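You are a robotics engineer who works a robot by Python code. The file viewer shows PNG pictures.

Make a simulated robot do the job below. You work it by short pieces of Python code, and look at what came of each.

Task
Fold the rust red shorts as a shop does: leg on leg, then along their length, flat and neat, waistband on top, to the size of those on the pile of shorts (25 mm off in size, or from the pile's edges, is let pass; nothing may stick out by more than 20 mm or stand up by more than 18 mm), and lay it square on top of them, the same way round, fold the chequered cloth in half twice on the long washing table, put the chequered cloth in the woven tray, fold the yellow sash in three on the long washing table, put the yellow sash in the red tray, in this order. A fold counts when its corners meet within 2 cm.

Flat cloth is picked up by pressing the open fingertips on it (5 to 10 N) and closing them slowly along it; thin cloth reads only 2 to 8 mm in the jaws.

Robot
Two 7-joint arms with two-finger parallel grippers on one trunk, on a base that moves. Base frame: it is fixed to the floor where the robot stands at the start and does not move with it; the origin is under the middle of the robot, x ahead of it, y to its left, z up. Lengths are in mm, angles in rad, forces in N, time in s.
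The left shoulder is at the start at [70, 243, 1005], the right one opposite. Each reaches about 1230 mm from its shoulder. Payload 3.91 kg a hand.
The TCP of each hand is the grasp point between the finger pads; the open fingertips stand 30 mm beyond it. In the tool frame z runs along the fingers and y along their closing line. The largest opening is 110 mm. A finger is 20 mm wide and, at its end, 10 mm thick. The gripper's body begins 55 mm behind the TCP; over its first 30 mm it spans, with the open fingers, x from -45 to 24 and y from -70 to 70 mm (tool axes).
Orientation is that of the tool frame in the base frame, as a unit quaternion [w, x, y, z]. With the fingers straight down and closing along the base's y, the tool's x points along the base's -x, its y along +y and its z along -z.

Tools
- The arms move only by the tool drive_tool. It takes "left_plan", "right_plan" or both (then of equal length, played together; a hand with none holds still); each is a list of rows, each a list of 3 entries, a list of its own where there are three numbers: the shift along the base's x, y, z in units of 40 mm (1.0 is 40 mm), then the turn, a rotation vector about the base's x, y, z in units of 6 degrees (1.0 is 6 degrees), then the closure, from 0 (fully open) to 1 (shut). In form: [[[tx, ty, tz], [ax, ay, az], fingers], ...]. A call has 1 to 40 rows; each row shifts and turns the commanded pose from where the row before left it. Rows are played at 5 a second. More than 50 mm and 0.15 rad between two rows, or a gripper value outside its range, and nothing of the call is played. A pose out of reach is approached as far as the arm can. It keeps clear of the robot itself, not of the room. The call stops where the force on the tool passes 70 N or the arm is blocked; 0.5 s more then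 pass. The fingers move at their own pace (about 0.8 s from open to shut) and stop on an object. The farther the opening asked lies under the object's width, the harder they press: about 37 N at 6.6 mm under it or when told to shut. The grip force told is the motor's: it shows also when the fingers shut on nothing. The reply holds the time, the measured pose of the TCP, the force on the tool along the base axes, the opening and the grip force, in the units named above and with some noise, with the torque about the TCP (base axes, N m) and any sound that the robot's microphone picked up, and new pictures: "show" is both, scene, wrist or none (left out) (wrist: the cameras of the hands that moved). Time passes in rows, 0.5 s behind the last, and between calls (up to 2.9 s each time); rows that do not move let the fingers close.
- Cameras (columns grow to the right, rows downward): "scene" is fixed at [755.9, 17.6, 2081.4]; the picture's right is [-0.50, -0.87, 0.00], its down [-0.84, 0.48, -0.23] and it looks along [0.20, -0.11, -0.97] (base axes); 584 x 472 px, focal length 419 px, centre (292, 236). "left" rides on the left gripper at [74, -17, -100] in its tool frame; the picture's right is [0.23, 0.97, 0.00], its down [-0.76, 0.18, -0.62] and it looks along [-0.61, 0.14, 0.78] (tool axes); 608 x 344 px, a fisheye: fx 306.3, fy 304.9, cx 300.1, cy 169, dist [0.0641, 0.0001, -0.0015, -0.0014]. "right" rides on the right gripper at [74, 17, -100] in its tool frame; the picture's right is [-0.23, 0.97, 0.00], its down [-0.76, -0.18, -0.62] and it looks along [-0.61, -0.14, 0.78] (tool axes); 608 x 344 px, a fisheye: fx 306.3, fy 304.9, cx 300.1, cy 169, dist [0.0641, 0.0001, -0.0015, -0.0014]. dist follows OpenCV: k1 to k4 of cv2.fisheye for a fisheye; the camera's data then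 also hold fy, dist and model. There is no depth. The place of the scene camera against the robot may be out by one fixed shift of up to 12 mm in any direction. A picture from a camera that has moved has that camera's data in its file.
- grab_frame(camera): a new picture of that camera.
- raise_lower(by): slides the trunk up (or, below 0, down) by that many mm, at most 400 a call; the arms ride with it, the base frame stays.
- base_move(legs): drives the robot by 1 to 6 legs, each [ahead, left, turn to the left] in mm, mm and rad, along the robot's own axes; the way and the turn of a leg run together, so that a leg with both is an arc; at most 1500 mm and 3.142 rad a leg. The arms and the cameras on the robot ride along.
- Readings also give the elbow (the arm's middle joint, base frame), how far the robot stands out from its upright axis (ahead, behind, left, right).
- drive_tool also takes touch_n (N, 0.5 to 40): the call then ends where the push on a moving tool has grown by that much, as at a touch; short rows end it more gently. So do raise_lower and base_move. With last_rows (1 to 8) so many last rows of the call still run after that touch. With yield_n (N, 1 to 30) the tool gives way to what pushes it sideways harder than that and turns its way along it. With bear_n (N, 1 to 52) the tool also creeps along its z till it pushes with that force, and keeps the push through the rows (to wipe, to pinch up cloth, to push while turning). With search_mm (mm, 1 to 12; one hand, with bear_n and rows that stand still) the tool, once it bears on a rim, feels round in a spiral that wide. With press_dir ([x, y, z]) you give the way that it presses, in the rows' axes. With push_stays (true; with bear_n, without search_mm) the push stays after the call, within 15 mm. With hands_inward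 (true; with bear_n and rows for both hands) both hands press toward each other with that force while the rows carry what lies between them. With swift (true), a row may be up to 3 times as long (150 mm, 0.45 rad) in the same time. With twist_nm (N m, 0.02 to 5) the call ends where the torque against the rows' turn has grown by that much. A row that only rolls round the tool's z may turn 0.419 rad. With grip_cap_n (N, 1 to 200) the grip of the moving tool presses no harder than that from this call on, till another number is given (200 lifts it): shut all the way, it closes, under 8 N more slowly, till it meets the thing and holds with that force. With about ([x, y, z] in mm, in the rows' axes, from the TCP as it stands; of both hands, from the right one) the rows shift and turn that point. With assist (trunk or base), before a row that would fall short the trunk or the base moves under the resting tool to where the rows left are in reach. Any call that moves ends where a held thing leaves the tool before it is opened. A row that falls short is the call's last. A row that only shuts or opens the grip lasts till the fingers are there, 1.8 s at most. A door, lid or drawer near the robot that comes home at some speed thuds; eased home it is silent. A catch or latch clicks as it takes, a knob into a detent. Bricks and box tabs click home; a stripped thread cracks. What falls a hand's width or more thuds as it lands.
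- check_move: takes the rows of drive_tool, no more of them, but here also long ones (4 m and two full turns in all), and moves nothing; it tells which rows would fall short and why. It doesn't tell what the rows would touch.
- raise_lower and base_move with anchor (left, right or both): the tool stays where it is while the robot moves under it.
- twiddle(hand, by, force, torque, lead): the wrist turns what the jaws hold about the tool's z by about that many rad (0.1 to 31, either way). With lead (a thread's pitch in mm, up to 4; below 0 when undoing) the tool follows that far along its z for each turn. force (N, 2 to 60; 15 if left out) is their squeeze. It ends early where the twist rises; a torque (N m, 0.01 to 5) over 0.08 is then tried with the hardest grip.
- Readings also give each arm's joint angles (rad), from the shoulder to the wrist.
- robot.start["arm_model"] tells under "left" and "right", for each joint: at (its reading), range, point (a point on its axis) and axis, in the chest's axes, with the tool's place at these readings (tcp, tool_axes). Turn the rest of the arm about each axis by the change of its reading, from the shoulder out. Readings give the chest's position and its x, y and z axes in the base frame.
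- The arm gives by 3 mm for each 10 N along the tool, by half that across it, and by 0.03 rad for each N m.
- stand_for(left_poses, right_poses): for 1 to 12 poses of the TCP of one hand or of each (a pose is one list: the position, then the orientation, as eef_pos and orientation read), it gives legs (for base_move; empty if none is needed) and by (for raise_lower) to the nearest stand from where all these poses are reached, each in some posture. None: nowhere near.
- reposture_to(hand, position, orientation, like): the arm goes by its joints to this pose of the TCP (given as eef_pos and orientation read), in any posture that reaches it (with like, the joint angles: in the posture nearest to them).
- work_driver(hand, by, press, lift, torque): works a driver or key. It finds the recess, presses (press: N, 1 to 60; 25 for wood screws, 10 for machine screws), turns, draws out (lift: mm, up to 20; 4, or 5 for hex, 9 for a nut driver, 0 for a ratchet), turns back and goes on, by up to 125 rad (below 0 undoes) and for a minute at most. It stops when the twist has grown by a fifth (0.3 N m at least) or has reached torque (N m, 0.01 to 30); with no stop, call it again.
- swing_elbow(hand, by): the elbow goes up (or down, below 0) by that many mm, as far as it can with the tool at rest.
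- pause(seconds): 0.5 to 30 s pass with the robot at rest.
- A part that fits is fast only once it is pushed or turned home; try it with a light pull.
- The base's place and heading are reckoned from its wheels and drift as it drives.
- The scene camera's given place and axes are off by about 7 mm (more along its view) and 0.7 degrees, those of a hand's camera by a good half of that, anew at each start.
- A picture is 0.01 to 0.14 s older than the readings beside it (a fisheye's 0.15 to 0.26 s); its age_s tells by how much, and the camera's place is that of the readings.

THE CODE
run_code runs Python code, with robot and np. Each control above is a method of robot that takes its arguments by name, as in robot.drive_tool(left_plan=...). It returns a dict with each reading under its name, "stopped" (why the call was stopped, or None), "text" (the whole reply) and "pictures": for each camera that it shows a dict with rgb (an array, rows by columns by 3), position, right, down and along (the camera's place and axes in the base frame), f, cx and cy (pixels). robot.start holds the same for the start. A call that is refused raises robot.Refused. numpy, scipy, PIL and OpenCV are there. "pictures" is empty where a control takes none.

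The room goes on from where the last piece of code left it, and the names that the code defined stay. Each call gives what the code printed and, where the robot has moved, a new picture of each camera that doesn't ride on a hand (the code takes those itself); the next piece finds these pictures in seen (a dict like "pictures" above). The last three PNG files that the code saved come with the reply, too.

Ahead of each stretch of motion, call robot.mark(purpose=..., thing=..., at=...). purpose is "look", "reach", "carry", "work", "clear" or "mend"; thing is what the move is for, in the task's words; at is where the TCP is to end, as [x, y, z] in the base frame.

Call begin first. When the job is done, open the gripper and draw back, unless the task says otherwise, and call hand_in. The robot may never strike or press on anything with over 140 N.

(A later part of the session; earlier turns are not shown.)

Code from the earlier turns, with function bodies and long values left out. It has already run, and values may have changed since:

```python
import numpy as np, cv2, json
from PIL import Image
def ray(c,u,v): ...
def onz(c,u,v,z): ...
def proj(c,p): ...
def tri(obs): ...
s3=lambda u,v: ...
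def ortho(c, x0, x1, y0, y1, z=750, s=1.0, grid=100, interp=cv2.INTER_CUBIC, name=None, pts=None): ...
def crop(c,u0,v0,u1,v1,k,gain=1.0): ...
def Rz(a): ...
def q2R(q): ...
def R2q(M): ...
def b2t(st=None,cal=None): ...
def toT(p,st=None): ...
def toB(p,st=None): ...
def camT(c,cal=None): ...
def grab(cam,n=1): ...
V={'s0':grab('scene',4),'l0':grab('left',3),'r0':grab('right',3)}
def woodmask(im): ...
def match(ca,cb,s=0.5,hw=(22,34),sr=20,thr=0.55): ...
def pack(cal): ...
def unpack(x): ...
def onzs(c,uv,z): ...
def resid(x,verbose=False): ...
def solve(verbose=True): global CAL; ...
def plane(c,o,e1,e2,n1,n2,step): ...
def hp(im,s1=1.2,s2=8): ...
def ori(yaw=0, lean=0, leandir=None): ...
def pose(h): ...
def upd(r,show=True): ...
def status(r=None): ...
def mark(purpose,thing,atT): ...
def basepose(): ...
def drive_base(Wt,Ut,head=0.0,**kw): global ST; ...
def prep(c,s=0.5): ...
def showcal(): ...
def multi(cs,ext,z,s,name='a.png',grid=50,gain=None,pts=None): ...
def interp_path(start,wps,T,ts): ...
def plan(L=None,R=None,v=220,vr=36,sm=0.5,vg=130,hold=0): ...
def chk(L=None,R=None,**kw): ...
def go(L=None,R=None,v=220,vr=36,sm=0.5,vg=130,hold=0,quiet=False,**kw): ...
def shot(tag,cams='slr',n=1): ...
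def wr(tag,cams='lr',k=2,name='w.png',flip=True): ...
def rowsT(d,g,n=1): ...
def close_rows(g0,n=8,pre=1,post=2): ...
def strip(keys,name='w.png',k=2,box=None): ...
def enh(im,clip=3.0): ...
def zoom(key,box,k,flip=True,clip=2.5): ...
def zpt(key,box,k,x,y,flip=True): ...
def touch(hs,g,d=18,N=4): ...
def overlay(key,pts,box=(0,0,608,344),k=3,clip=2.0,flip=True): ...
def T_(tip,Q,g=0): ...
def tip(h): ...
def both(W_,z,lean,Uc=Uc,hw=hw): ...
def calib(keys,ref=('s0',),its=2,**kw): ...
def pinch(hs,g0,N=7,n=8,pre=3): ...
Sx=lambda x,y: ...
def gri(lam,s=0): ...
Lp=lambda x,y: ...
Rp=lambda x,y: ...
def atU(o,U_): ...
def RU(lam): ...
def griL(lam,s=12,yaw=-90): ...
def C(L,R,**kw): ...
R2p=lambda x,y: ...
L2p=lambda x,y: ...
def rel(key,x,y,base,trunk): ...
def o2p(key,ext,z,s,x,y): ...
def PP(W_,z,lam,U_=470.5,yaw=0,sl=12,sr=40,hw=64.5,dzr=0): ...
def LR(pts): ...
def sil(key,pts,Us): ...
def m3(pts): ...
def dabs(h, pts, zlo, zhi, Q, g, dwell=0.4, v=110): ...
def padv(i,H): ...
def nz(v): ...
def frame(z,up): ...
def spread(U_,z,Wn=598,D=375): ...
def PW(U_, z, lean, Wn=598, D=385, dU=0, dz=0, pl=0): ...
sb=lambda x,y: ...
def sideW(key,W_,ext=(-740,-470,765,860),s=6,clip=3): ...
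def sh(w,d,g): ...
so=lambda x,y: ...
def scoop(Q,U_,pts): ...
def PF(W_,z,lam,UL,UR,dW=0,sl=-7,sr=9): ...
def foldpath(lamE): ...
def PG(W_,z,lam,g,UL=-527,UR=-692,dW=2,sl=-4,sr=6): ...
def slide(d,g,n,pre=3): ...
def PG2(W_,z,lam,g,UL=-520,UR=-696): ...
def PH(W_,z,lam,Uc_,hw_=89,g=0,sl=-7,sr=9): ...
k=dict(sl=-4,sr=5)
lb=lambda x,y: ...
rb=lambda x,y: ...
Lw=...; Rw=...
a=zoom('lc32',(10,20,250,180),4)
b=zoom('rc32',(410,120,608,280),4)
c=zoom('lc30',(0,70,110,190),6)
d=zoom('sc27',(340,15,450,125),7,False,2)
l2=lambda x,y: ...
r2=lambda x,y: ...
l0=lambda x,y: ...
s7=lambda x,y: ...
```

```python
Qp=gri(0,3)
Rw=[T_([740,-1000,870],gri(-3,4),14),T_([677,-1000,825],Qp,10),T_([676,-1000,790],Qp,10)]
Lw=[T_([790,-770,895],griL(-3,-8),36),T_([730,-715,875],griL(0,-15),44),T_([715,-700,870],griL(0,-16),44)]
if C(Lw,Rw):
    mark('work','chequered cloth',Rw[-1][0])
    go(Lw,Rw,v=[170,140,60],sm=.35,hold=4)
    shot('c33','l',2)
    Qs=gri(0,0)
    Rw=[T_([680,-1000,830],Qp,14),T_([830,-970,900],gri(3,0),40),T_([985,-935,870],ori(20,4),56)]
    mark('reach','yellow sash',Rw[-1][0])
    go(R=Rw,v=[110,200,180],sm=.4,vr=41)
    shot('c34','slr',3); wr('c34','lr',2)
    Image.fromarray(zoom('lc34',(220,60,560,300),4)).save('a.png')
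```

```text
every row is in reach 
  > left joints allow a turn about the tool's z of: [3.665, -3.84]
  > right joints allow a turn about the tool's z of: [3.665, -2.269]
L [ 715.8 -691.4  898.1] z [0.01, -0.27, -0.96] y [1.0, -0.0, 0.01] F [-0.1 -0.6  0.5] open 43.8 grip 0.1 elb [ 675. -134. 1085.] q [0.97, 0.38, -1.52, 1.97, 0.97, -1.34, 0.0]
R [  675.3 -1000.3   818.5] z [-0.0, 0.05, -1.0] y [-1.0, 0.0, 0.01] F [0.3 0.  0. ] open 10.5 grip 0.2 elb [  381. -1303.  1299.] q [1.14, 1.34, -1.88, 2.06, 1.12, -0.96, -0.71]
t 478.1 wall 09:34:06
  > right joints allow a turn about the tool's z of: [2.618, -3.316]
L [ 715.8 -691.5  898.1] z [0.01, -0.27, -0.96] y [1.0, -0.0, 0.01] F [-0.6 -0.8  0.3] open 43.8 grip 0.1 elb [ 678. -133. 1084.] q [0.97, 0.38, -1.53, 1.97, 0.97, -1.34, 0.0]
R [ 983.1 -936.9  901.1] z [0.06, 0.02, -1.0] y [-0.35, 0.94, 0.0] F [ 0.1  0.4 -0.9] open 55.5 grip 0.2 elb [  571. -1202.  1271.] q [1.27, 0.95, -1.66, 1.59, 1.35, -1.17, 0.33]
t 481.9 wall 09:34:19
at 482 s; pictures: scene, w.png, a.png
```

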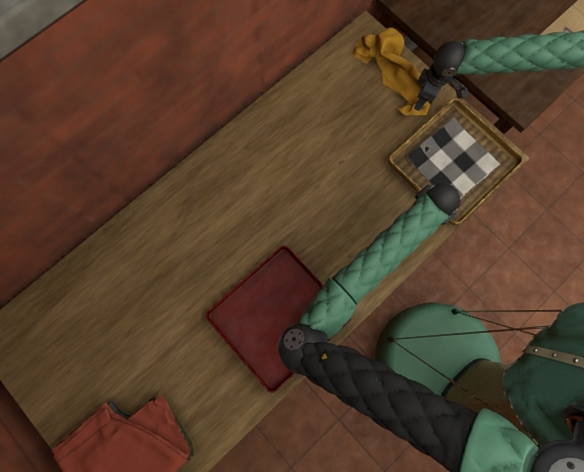

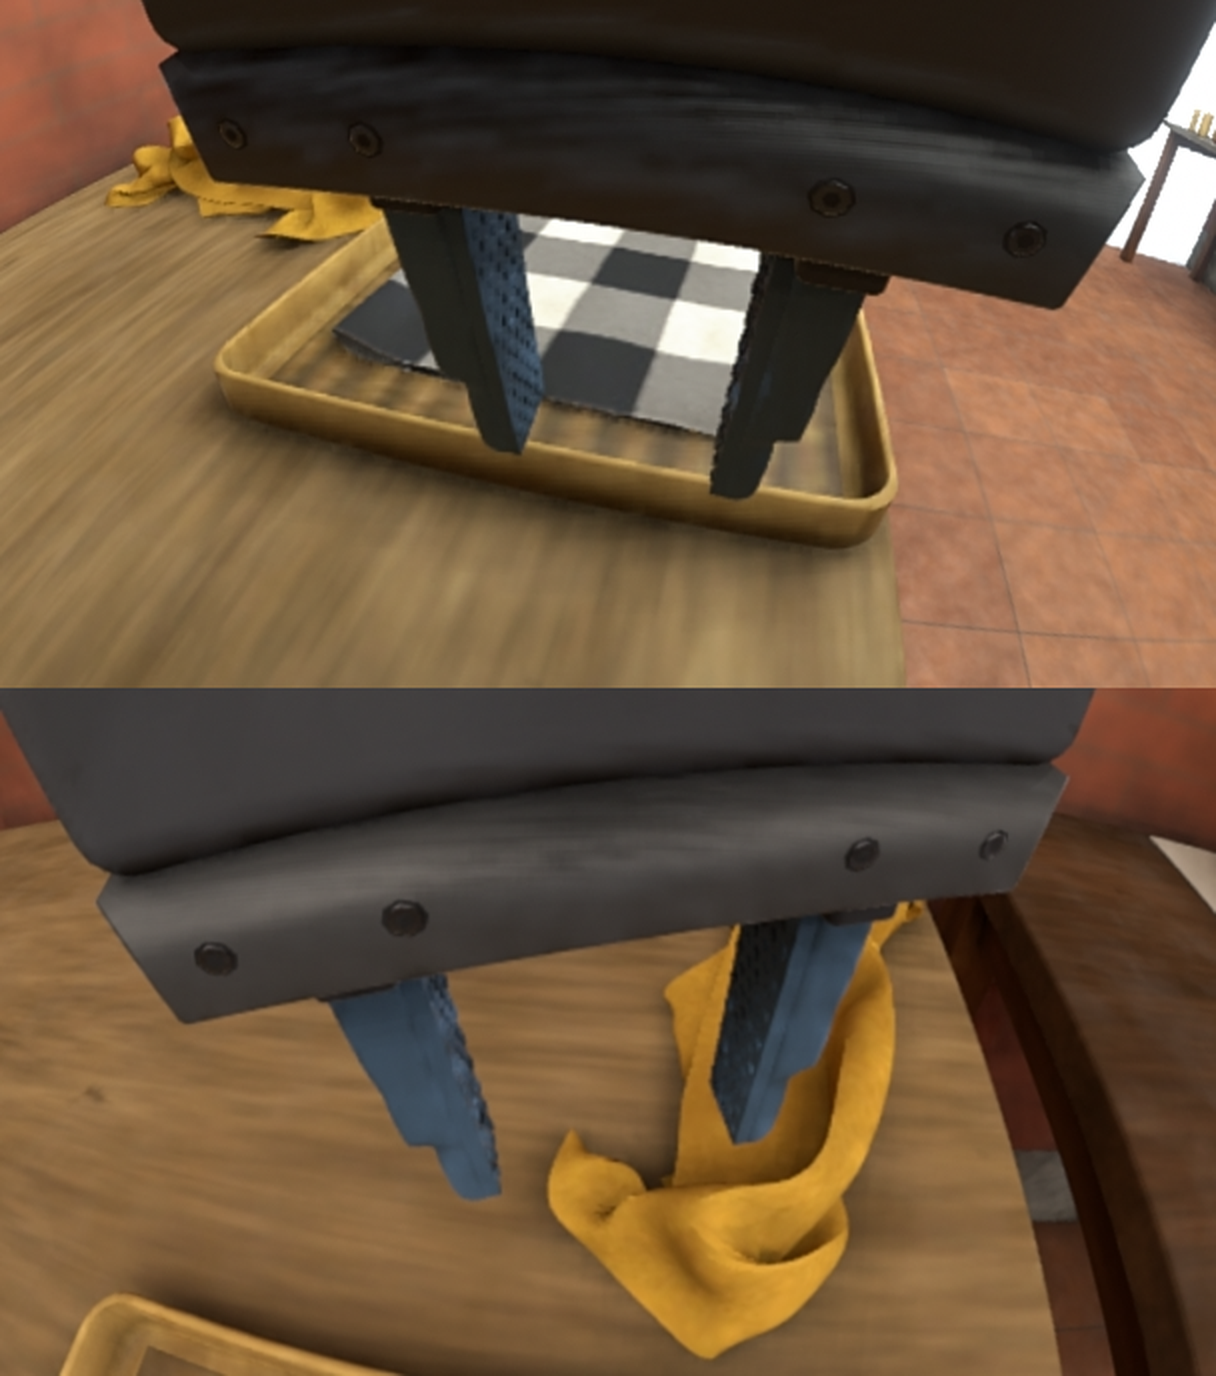

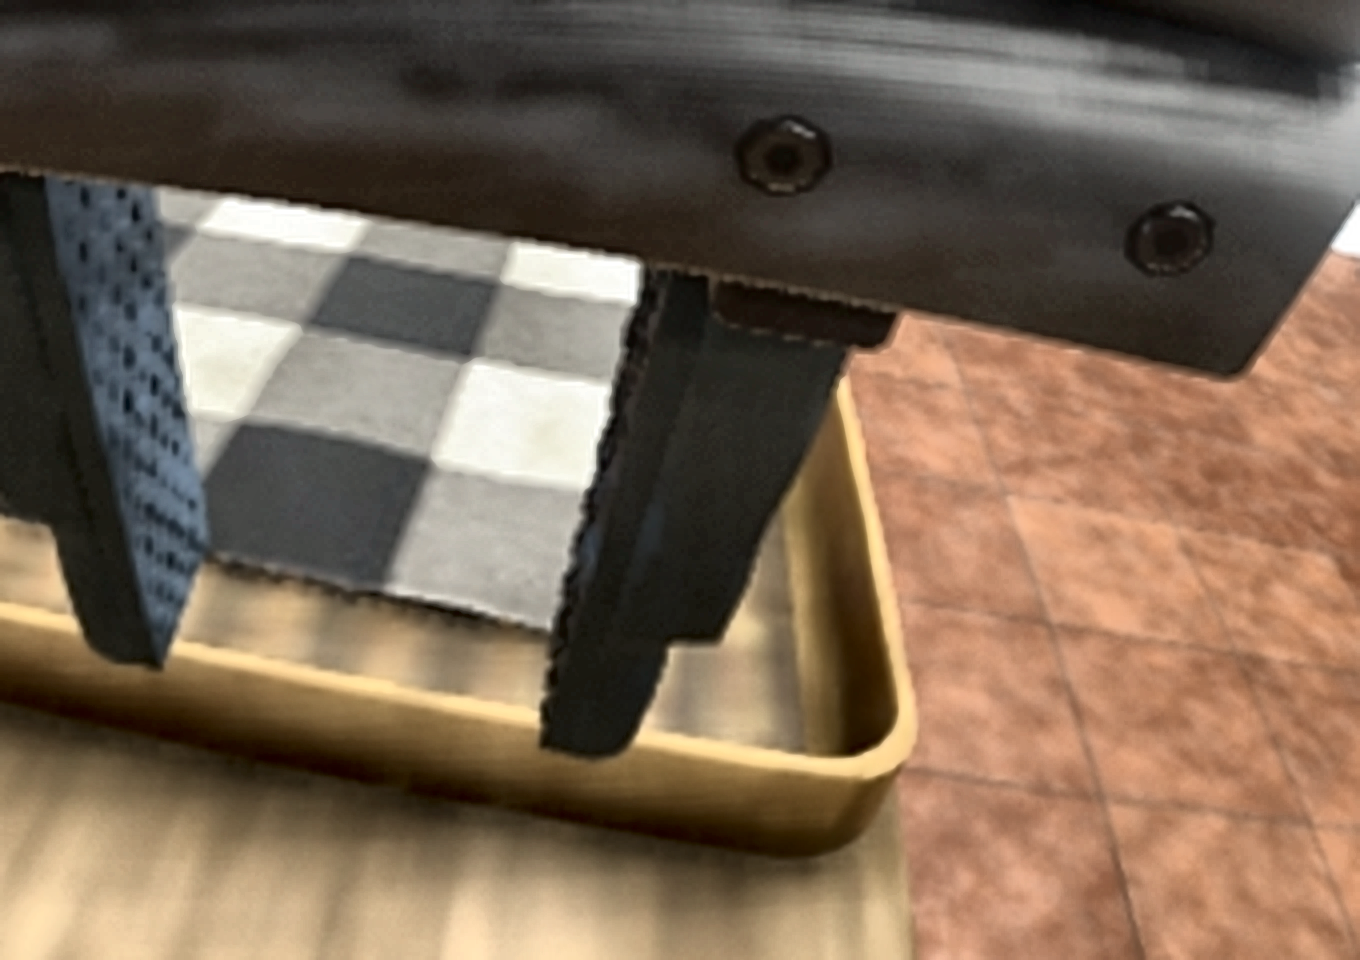

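```python
Qs=ori(30,0)
mark('reach','yellow sash',[1009,-926,812])
go(R=[T_([1007,-927,820],Qs,52),T_([1009,-926,782.5],Qs,52),T_([1009,-926,782],Qs,0)],v=[130,70,50],vg=55,sm=.3,hold=1)
shot('d1','r',2); wr('d1','r',2)
```

```text
> right joints allow a turn about the tool's z of: [2.967, -2.967]
L [ 715.7 -691.1  898.1] z [0.01, -0.27, -0.96] y [1.0, -0.0, 0.01] F [-0.  -0.2 -0.3] open 43.8 grip 0.2 elb [ 674. -139. 1082.] q [0.97, 0.37, -1.53, 1.97, 0.97, -1.34, 0.0]
R [1008.6 -923.2  817.7] z [0.0, 0.0, -1.0] y [-0.5, 0.87, -0.0] F [-1.5  1.8 14.5] open 3.1 grip 36.7 elb [  611. -1155.  1226.] q [1.2, 0.82, -1.69, 1.39, 1.37, -1.14, 0.1]
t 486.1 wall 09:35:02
at 486 s; pictures: scene, w.png
```

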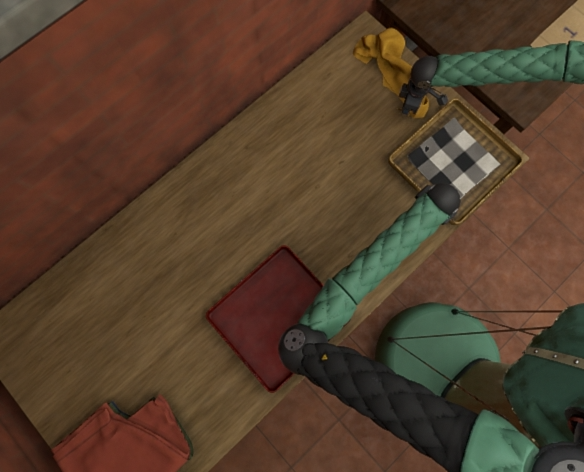

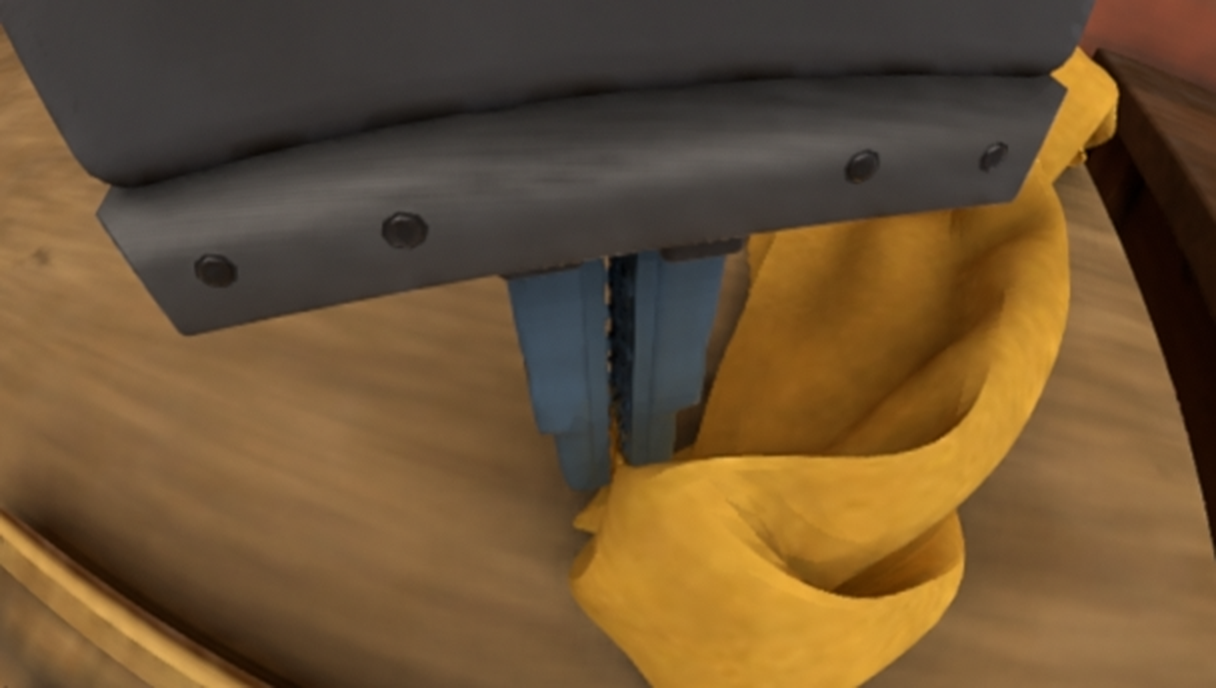

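```python
Rw=[T_([1015,-926,850],ori(30,0)),T_([1065,-890,1020],ori(35,0)),T_([1075,-710,1250],ori(45,0)),T_([1010,-570,1380],ori(55,0))]
Lw=[T_([715,-660,900],griL(2,-18),44),T_([720,-540,990],ori(-75,40),44),T_([760,-450,1090],ori(-50,70),44),T_([790,-420,1150],ori(-35,85),44)]
if C(Lw,Rw):
    mark('carry','yellow sash',Rw[-1][0])
    go(Lw,Rw,v=[110,200,200,170],vr=40,sm=.6)
    shot('d2','slr',1); wr('d2','lr',2)
```

```text
every row is in reach 
  > left joints allow a turn about the tool's z of: [5.236, -3.316]
  > right joints allow a turn about the tool's z of: [2.967, -2.967]
L [ 766.6 -403.  1154. ] z [0.82, -0.57, -0.08] y [0.57, 0.82, -0.0] F [1.4 0.1 0.5] open 43.8 grip 0.0 elb [ 346.  108. 1033.] q [0.18, 0.89, -0.57, 2.49, 0.02, -0.61, 0.81]
R [1010.7 -572.5 1404.4] z [-0.01, -0.0, -1.0] y [-0.82, 0.58, 0.0] F [0.  0.6 0.4] open 3.1 grip 37.0 elb [ 734. -985. 1489.] q [1.79, 0.45, -1.46, 1.5, 1.75, -1.78, 0.12]
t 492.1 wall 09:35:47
at 494 s; pictures: scene, w.png
```

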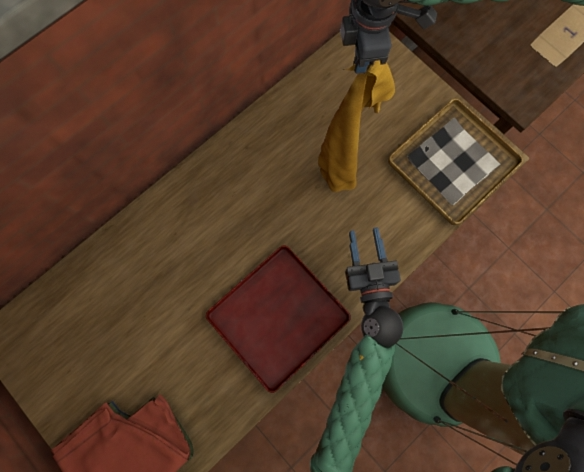

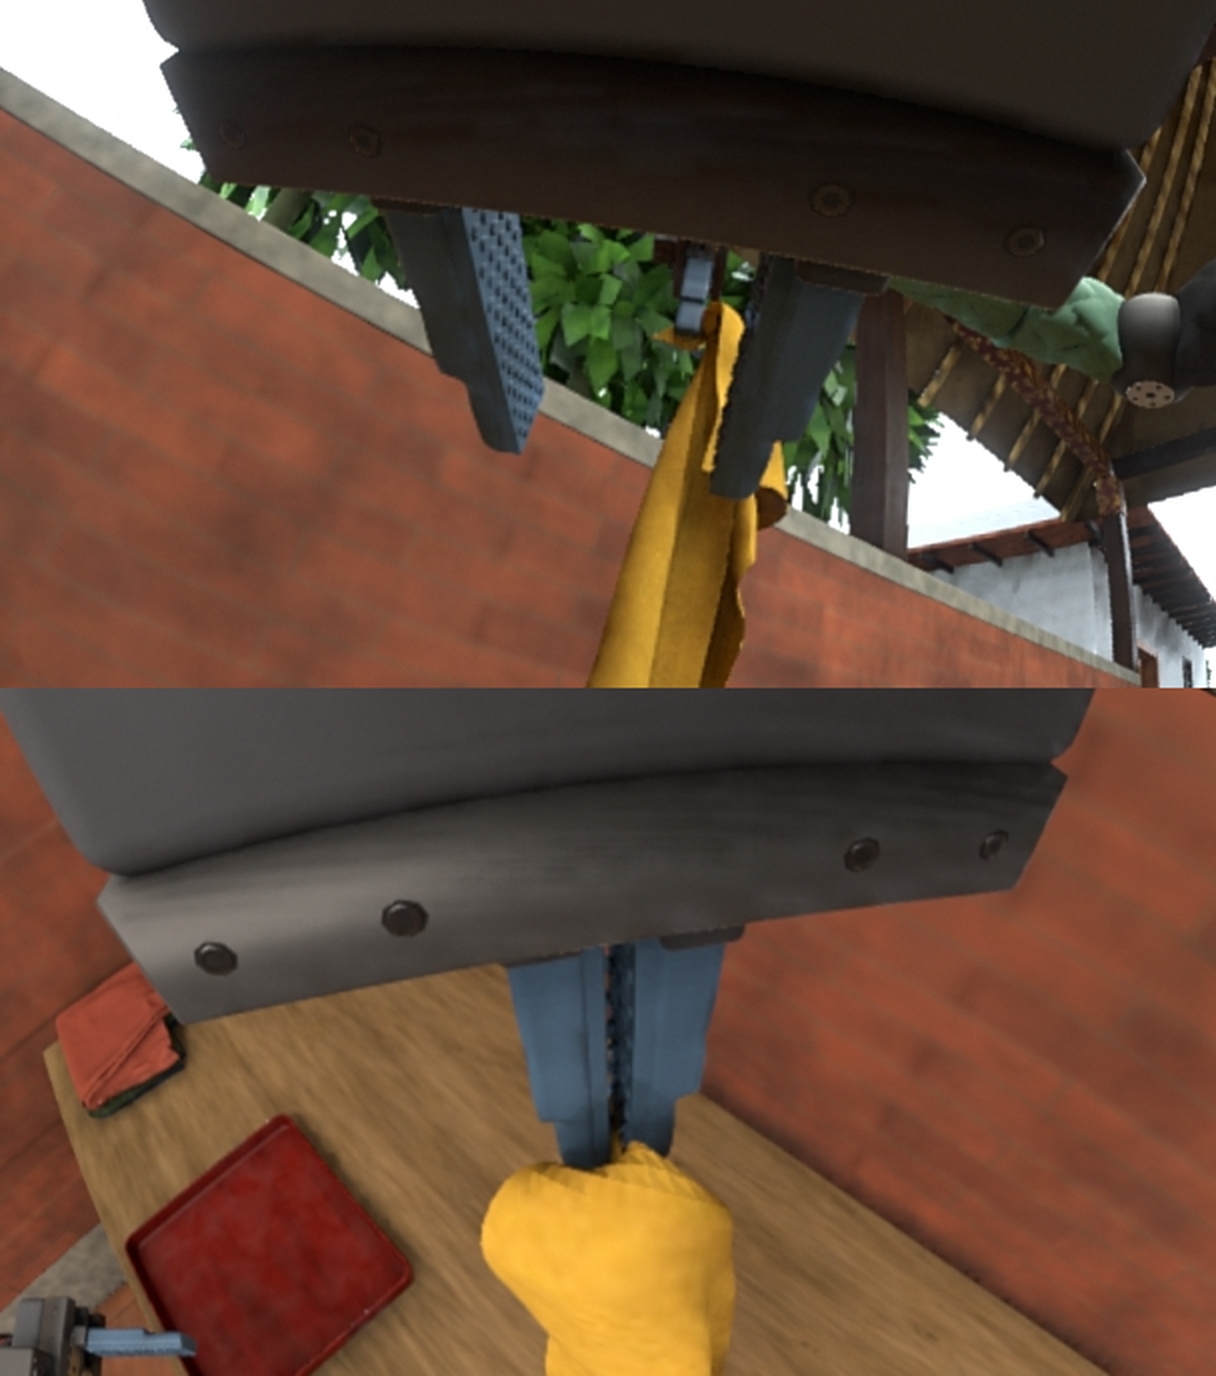

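```python
shot('d3','slr',3)
a=zoom('lc' if 0 else 'ld3',(280,120,420,344),5,True,2.5); c=zoom('sd3',(300,40,420,200),7,False,2.5)
Image.fromarray(np.hstack([a,c])).save('w.png')
print(tip('right'),camT(V['ld3'])['position'])
```

```text
[1010.6 -572.6 1374.4] [ 671.5 -355.9 1089.7]
at 496 s; pictures: w.png
```

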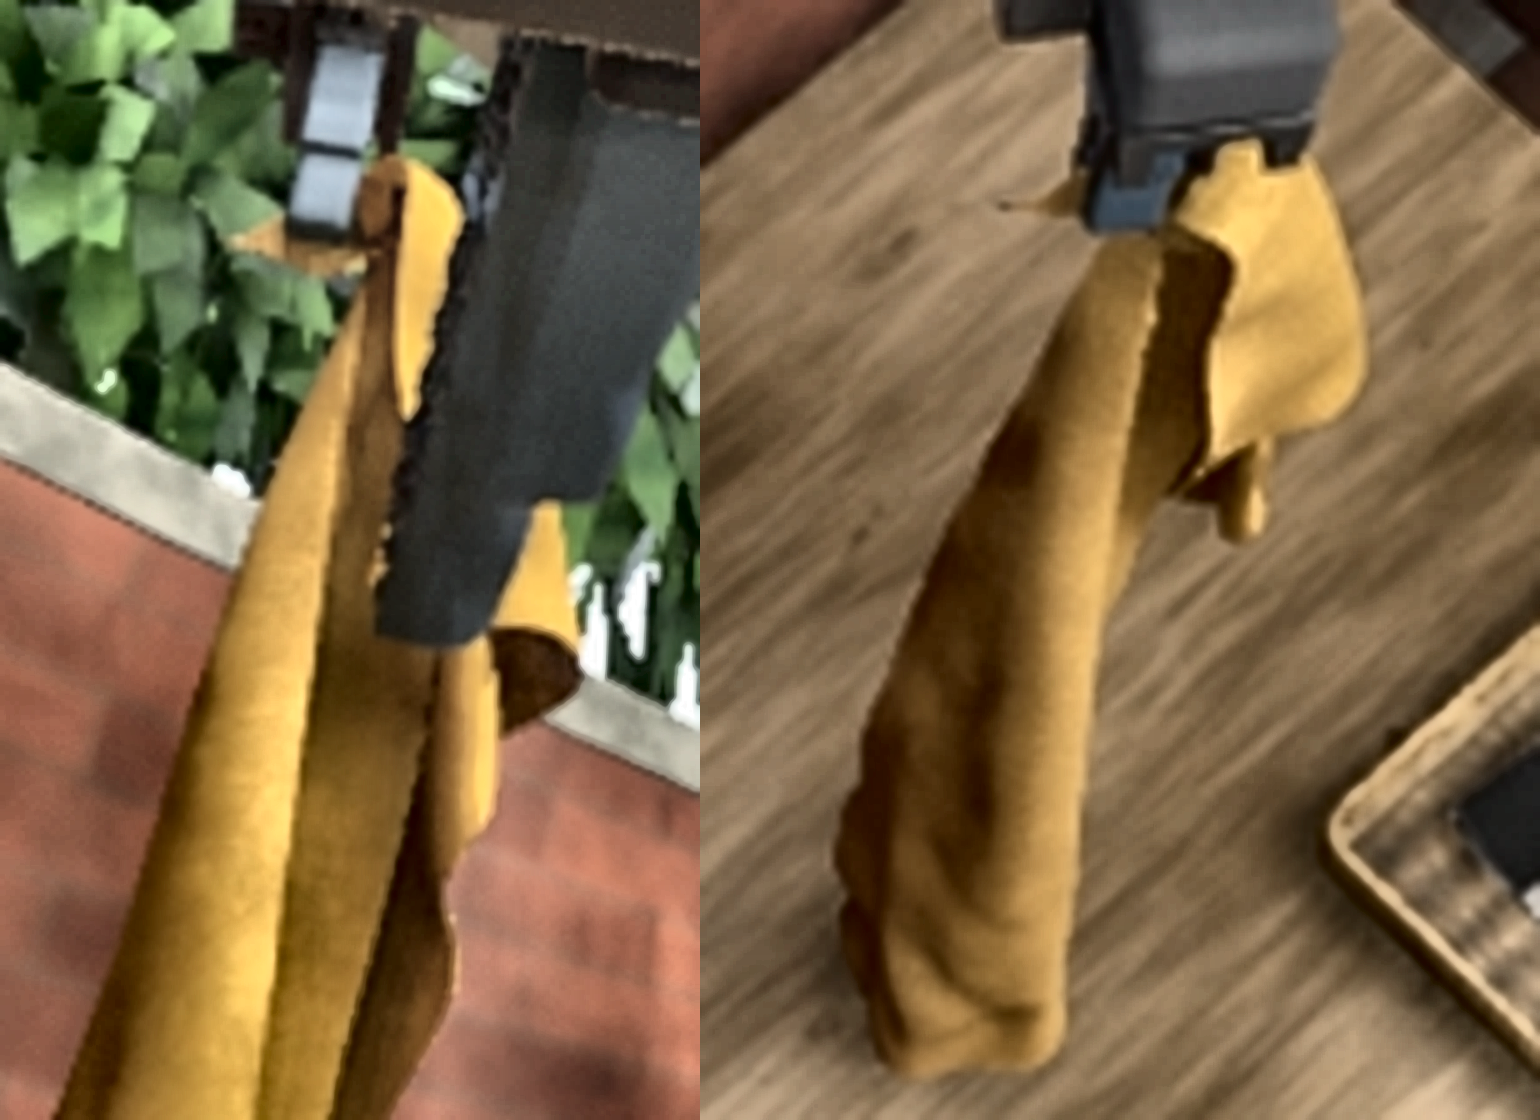

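```python
lb=lambda x,y:zpt('ld3',(280,120),5,x,y); sb=lambda x,y:zpt('sd3',(300,40),7,x-700,y,False)
print('corner',tri([lb(372,588),sb(1180,492)]),tri([lb(372,588),sb(1207,460)]))
print('edge',tri([lb(402,415),sb(1208,350)]),tri([lb(398,260),sb(1232,265)]),tri([lb(385,520),sb(1212,440)]))
print('tip',tri([lb(230,243),sb(1000,207)]))
print('long',tri([lb(580,660),sb(1365,380)]),tri([lb(500,630),sb(1300,425)]),tri([lb(470,840),sb(1245,543)]))
print('bottom',onz(*sb(920,1075),785),onz(*sb(1060,1050),785))
Image.fromarray(np.hstack([zoom('ld2',(300,130,420,290),6,True,2.5),zoom('ld3',(300,130,420,290),6,True,2.5)])).save('w.png')
Image.fromarray(np.hstack([zoom('sd2',(345,50,405,130),12,False,2.5),zoom('sd3',(345,50,405,130),12,False,2.5)])).save('a.png')
```

```text
corner (array([ 967.4, -586.6, 1250.2]), [np.float64(0.9), np.float64(0.9)]) (array([ 971. , -594.6, 1254.5]), [np.float64(5.2), np.float64(5.2)])
edge (array([ 977.3, -593.5, 1310.2]), [np.float64(0.1), np.float64(0.1)]) (array([ 976.9, -585.2, 1361.2]), [np.float64(2.5), np.float64(2.5)]) (array([ 968.7, -591.5, 1273.1]), [np.float64(3.8), np.float64(3.8)])
tip (array([1026.9, -549.6, 1369.4]), [np.float64(2.1), np.float64(2.1)])
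long (array([ 955.4, -655.3, 1252.8]), [np.float64(1.2), np.float64(1.2)]) (array([ 959. , -628.2, 1252.6]), [np.float64(2.5), np.float64(2.5)]) (array([ 955.6, -621.8, 1190.8]), [np.float64(0.1), np.float64(0.1)])
bottom [ 965.7 -536.   785. ] [ 930.7 -592.6  785. ]
at 496 s; pictures: w.png, a.png
```

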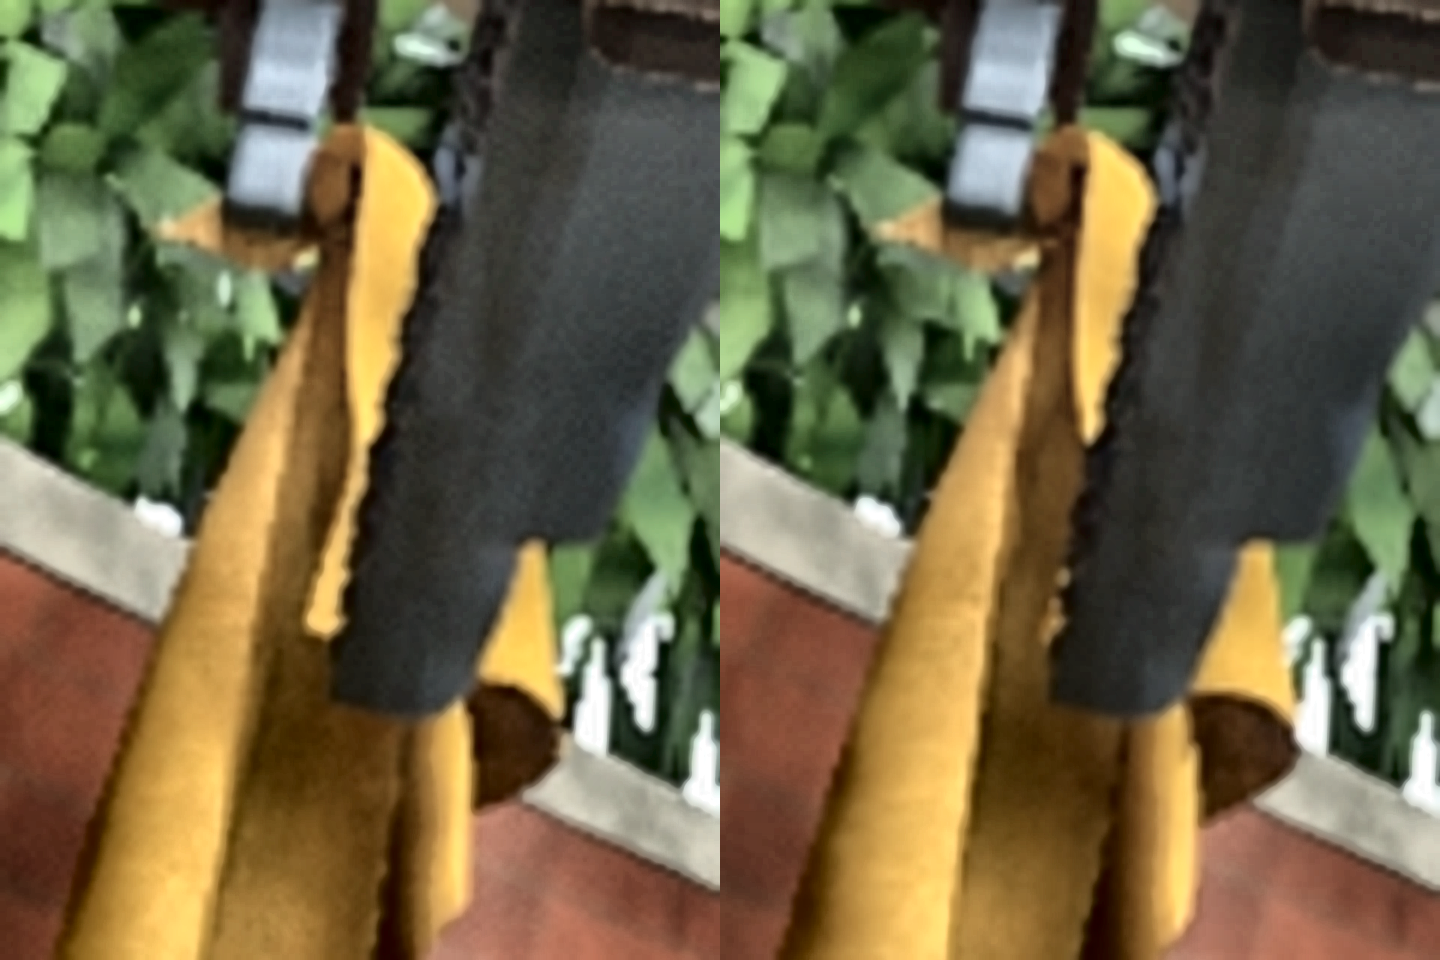

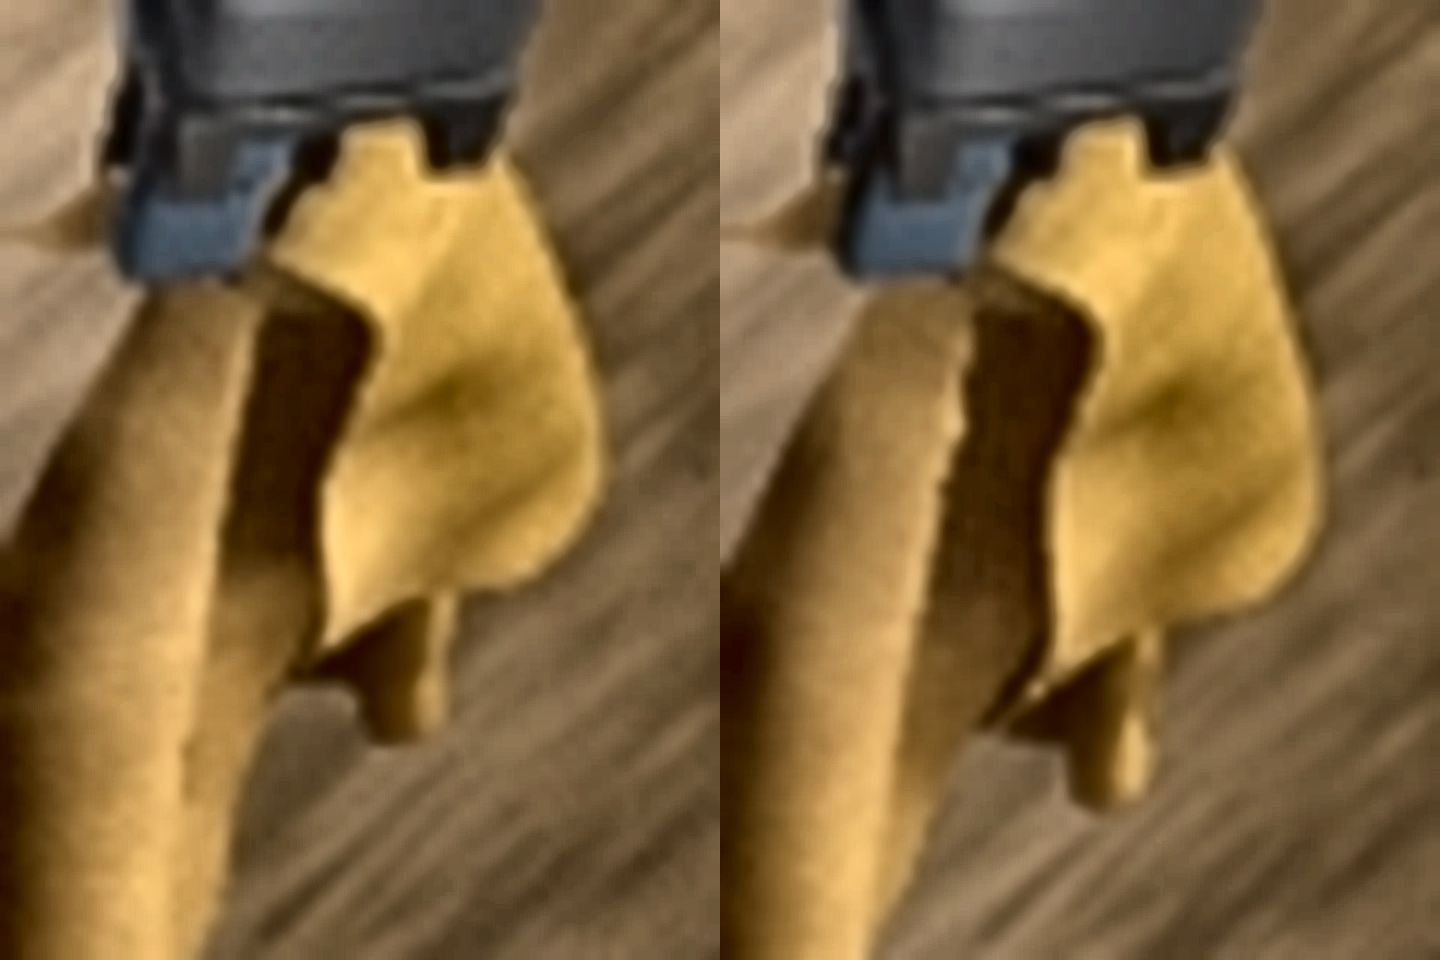

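```python
cs=np.array([968,-588,1250.]); e1=nz([0.12,-0.1,0.98]); e2=nz([-0.08,-0.99,-0.03])
Qg=frame(e2,e1); tg=cs+28*e2+14*e1
Lw=[T_([880,-450,1215],ori(-62,86),36),T_([965,-490,1262],Qg,28),T_(tg-85*e2,Qg,28)]
if C(Lw+[T_(tg,Qg,28)],None):
    mark('reach','yellow sash',tg-30*e2)
    go(Lw,v=[170,150,100],vr=40)
    shot('d4','slr',2)
    Image.fromarray(np.hstack([padv(overlay('ld4',[cs,tg,cs+50*e1,cs+50*e2],(200,110,420,344),4),940),padv(overlay('sd4',[cs,tg],(320,40,420,150),8,flip=False),940)])).save('w.png')
    wr('d4','r',2,name='a.png')
```

```text
every row is in reach 
  > left joints allow a turn about the tool's z of: [5.236, -2.094]
L [ 974.5 -502.  1265.5] z [-0.08, -1.0, -0.03] y [0.99, -0.08, -0.13] F [0.3 0.2 0. ] open 29.0 grip 0.1 elb [ 672.   26. 1486.] q [1.88, 0.7, -2.19, 1.73, 0.59, 0.82, 1.1]
R [1010.7 -572.2 1404.1] z [-0.0, -0.0, -1.0] y [-0.82, 0.57, 0.0] F [-0.4 -0.1 -1. ] open 3.1 grip 36.9 elb [ 734. -987. 1492.] q [1.79, 0.45, -1.46, 1.51, 1.75, -1.78, 0.13]
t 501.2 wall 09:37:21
at 502 s; pictures: scene, w.png, a.png
```

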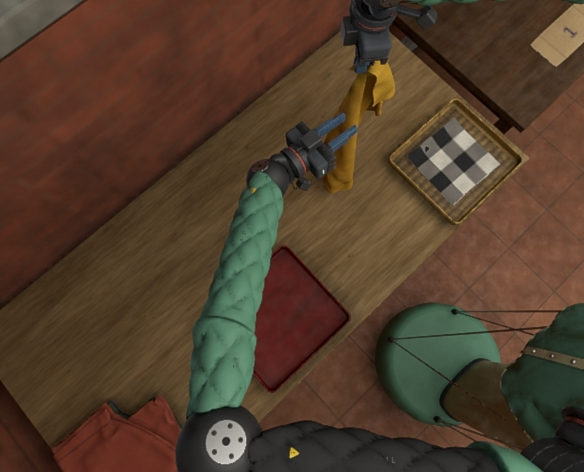

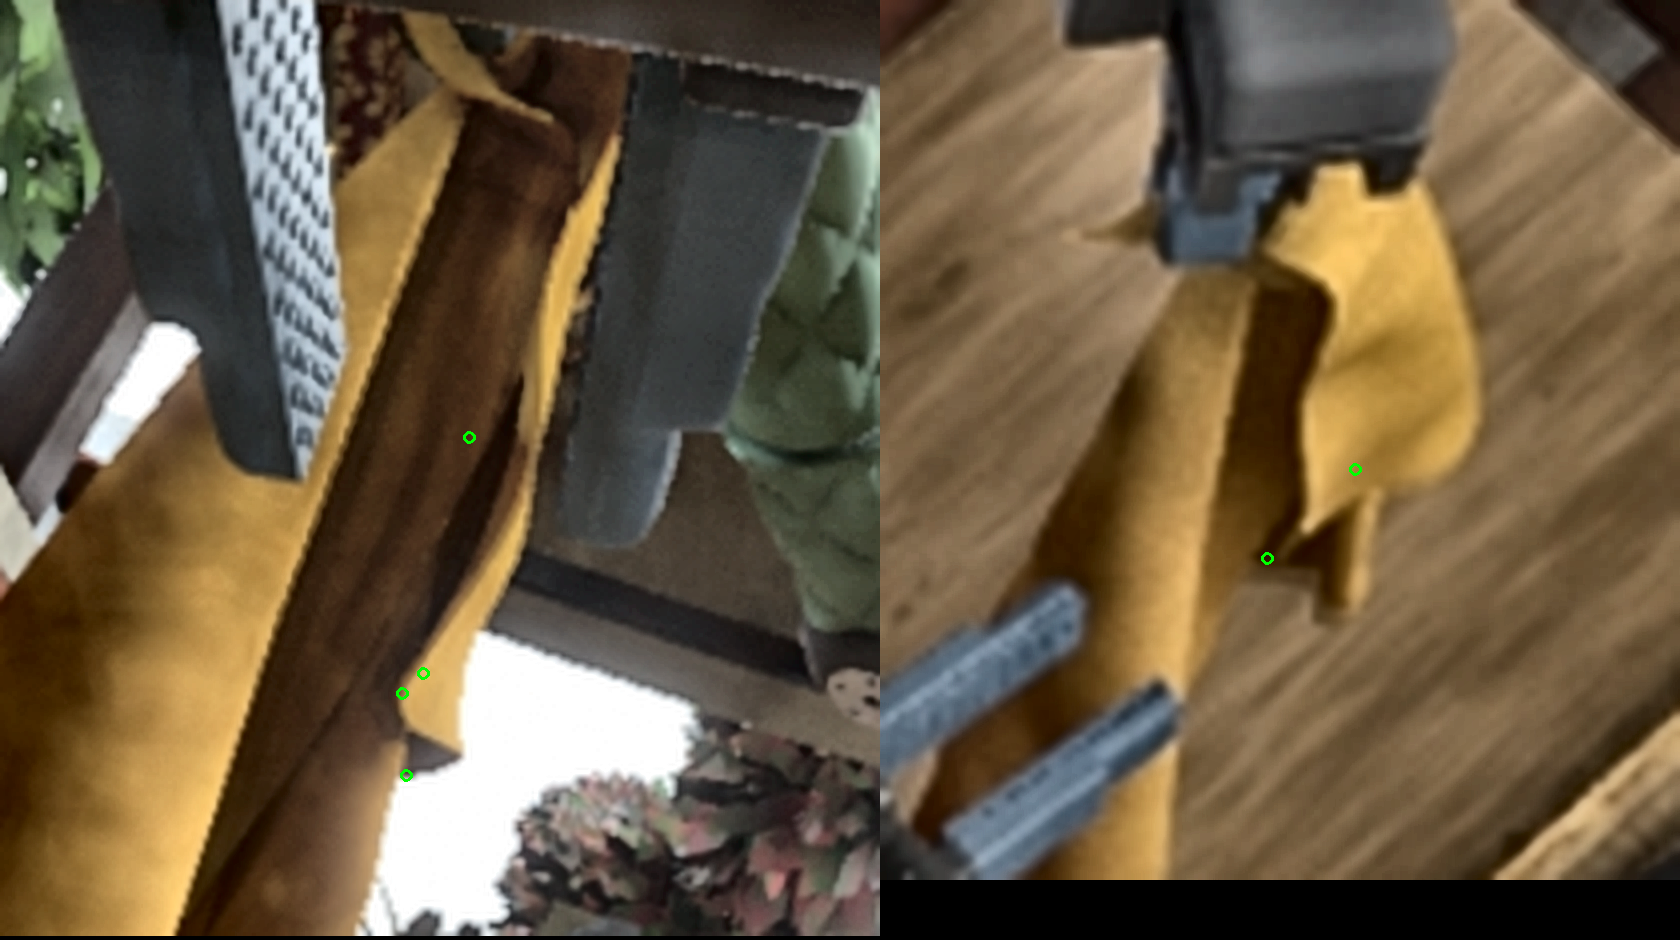

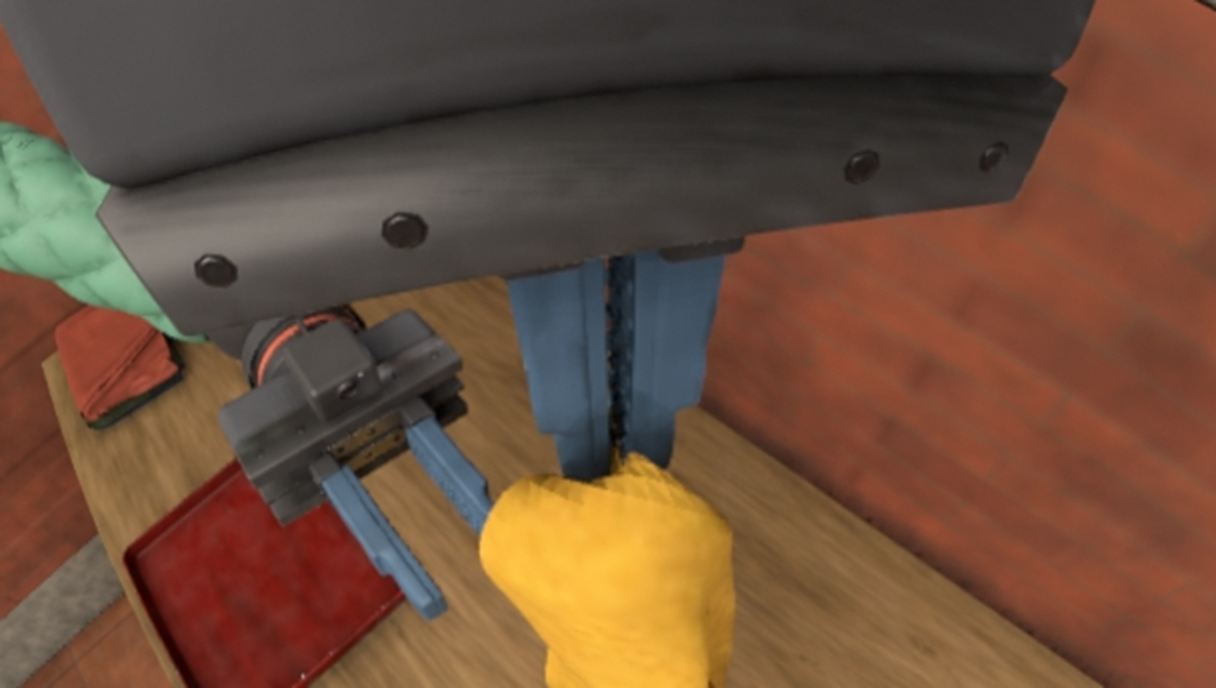

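```python
lb=lambda x,y:zpt('ld4',(200,110),4,x,y); sb=lambda x,y:zpt('sd4',(320,40),8,x-880,y,False)
lb3=lambda x,y:zpt('ld3',(280,120),5,x,y)
for n,a,b in [('tip',(400,690),(1283,555)),('tip2',(400,690),(1303,530)),('bend',(515,530),(1305,480)),('up',(533,400),(1302,400)),('long1',(410,730),(1345,505)),('long2',(460,755),(1440,480)),('tube edge',(290,590),(1195,560)),('tube edge2',(345,440),(1215,450))]:
    print(n,tri([lb(*a),sb(*b)]))
print(tri([lb(400,690),lb3(372,588)]))
print(tip('left'))
Image.fromarray(zoom('ld4',(270,190,360,320),9,True,3)).save('w.png')
```

```text
tip (array([ 967.2, -591.4, 1251. ]), [np.float64(1.5), np.float64(1.5)])
tip2 (array([ 967.9, -599.5, 1253.2]), [np.float64(1.3), np.float64(1.3)])
bend (array([ 964. , -592.1, 1285.9]), [np.float64(3.4), np.float64(3.4)])
up (array([ 970.9, -592.8, 1312.5]), [np.float64(5.3), np.float64(5.3)])
long1 (array([ 965.2, -614.4, 1251.3]), [np.float64(0.5), np.float64(0.5)])
long2 (array([ 953.7, -636.9, 1255.3]), [np.float64(2.1), np.float64(2.1)])
tube edge (array([ 984.1, -571. , 1252.8]), [np.float64(3.9), np.float64(3.9)])
tube edge2 (array([ 991. , -581.3, 1284.5]), [np.float64(1.0), np.float64(1.0)])
(array([ 968.4, -586.2, 1250. ]), [np.float64(0.1), np.float64(0.1)])
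[ 972.  -531.9 1264.6]
at 502 s; pictures: w.png
```

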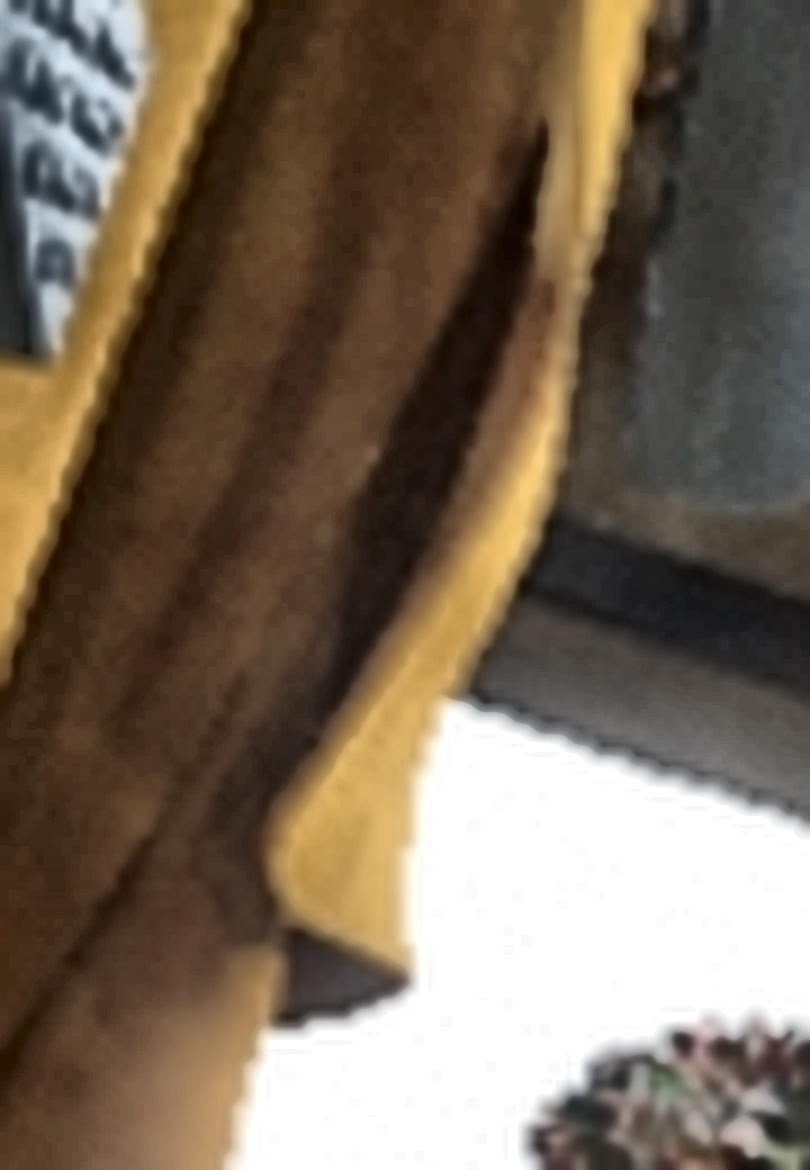

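```python
cs=np.array([967.5,-591,1251.]); e1=nz([0.06,-0.06,0.99]); e2=nz([-0.08,-0.99,-0.02])
Qg=frame(e2,e1); tg=cs+27*e2+14*e1+[-3,0,0]
mark('reach','yellow sash',tg-30*e2)
go([T_(tg-45*e2,Qg,24),T_(tg,Qg,24),T_(tg,Qg,0)],v=[90,55,55],vg=70,hold=2,sm=.35)
shot('d5','slr',2)
Image.fromarray(np.hstack([padv(zoom('ld5',(200,110,420,344),4),940),padv(zoom('sd5',(320,40,420,150),8,flip=False),940)])).save('w.png')
```

```text
> left joints allow a turn about the tool's z of: [5.236, -2.269]
L [ 965.5 -590.1 1264. ] z [-0.08, -1.0, -0.02] y [0.99, -0.08, -0.07] F [ 0.1 -0.1 -0.1] open 1.9 grip 37.1 elb [ 707.  -19. 1469.] q [1.82, 0.6, -2.1, 1.74, 0.66, 0.7, 0.99]
R [1010.9 -573.  1404. ] z [-0.0, -0.0, -1.0] y [-0.82, 0.57, 0.0] F [-0.3  0.9  0.2] open 3.1 grip 37.1 elb [ 736. -985. 1488.] q [1.79, 0.45, -1.46, 1.51, 1.75, -1.79, 0.13]
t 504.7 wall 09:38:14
at 505 s; pictures: scene, w.png
```

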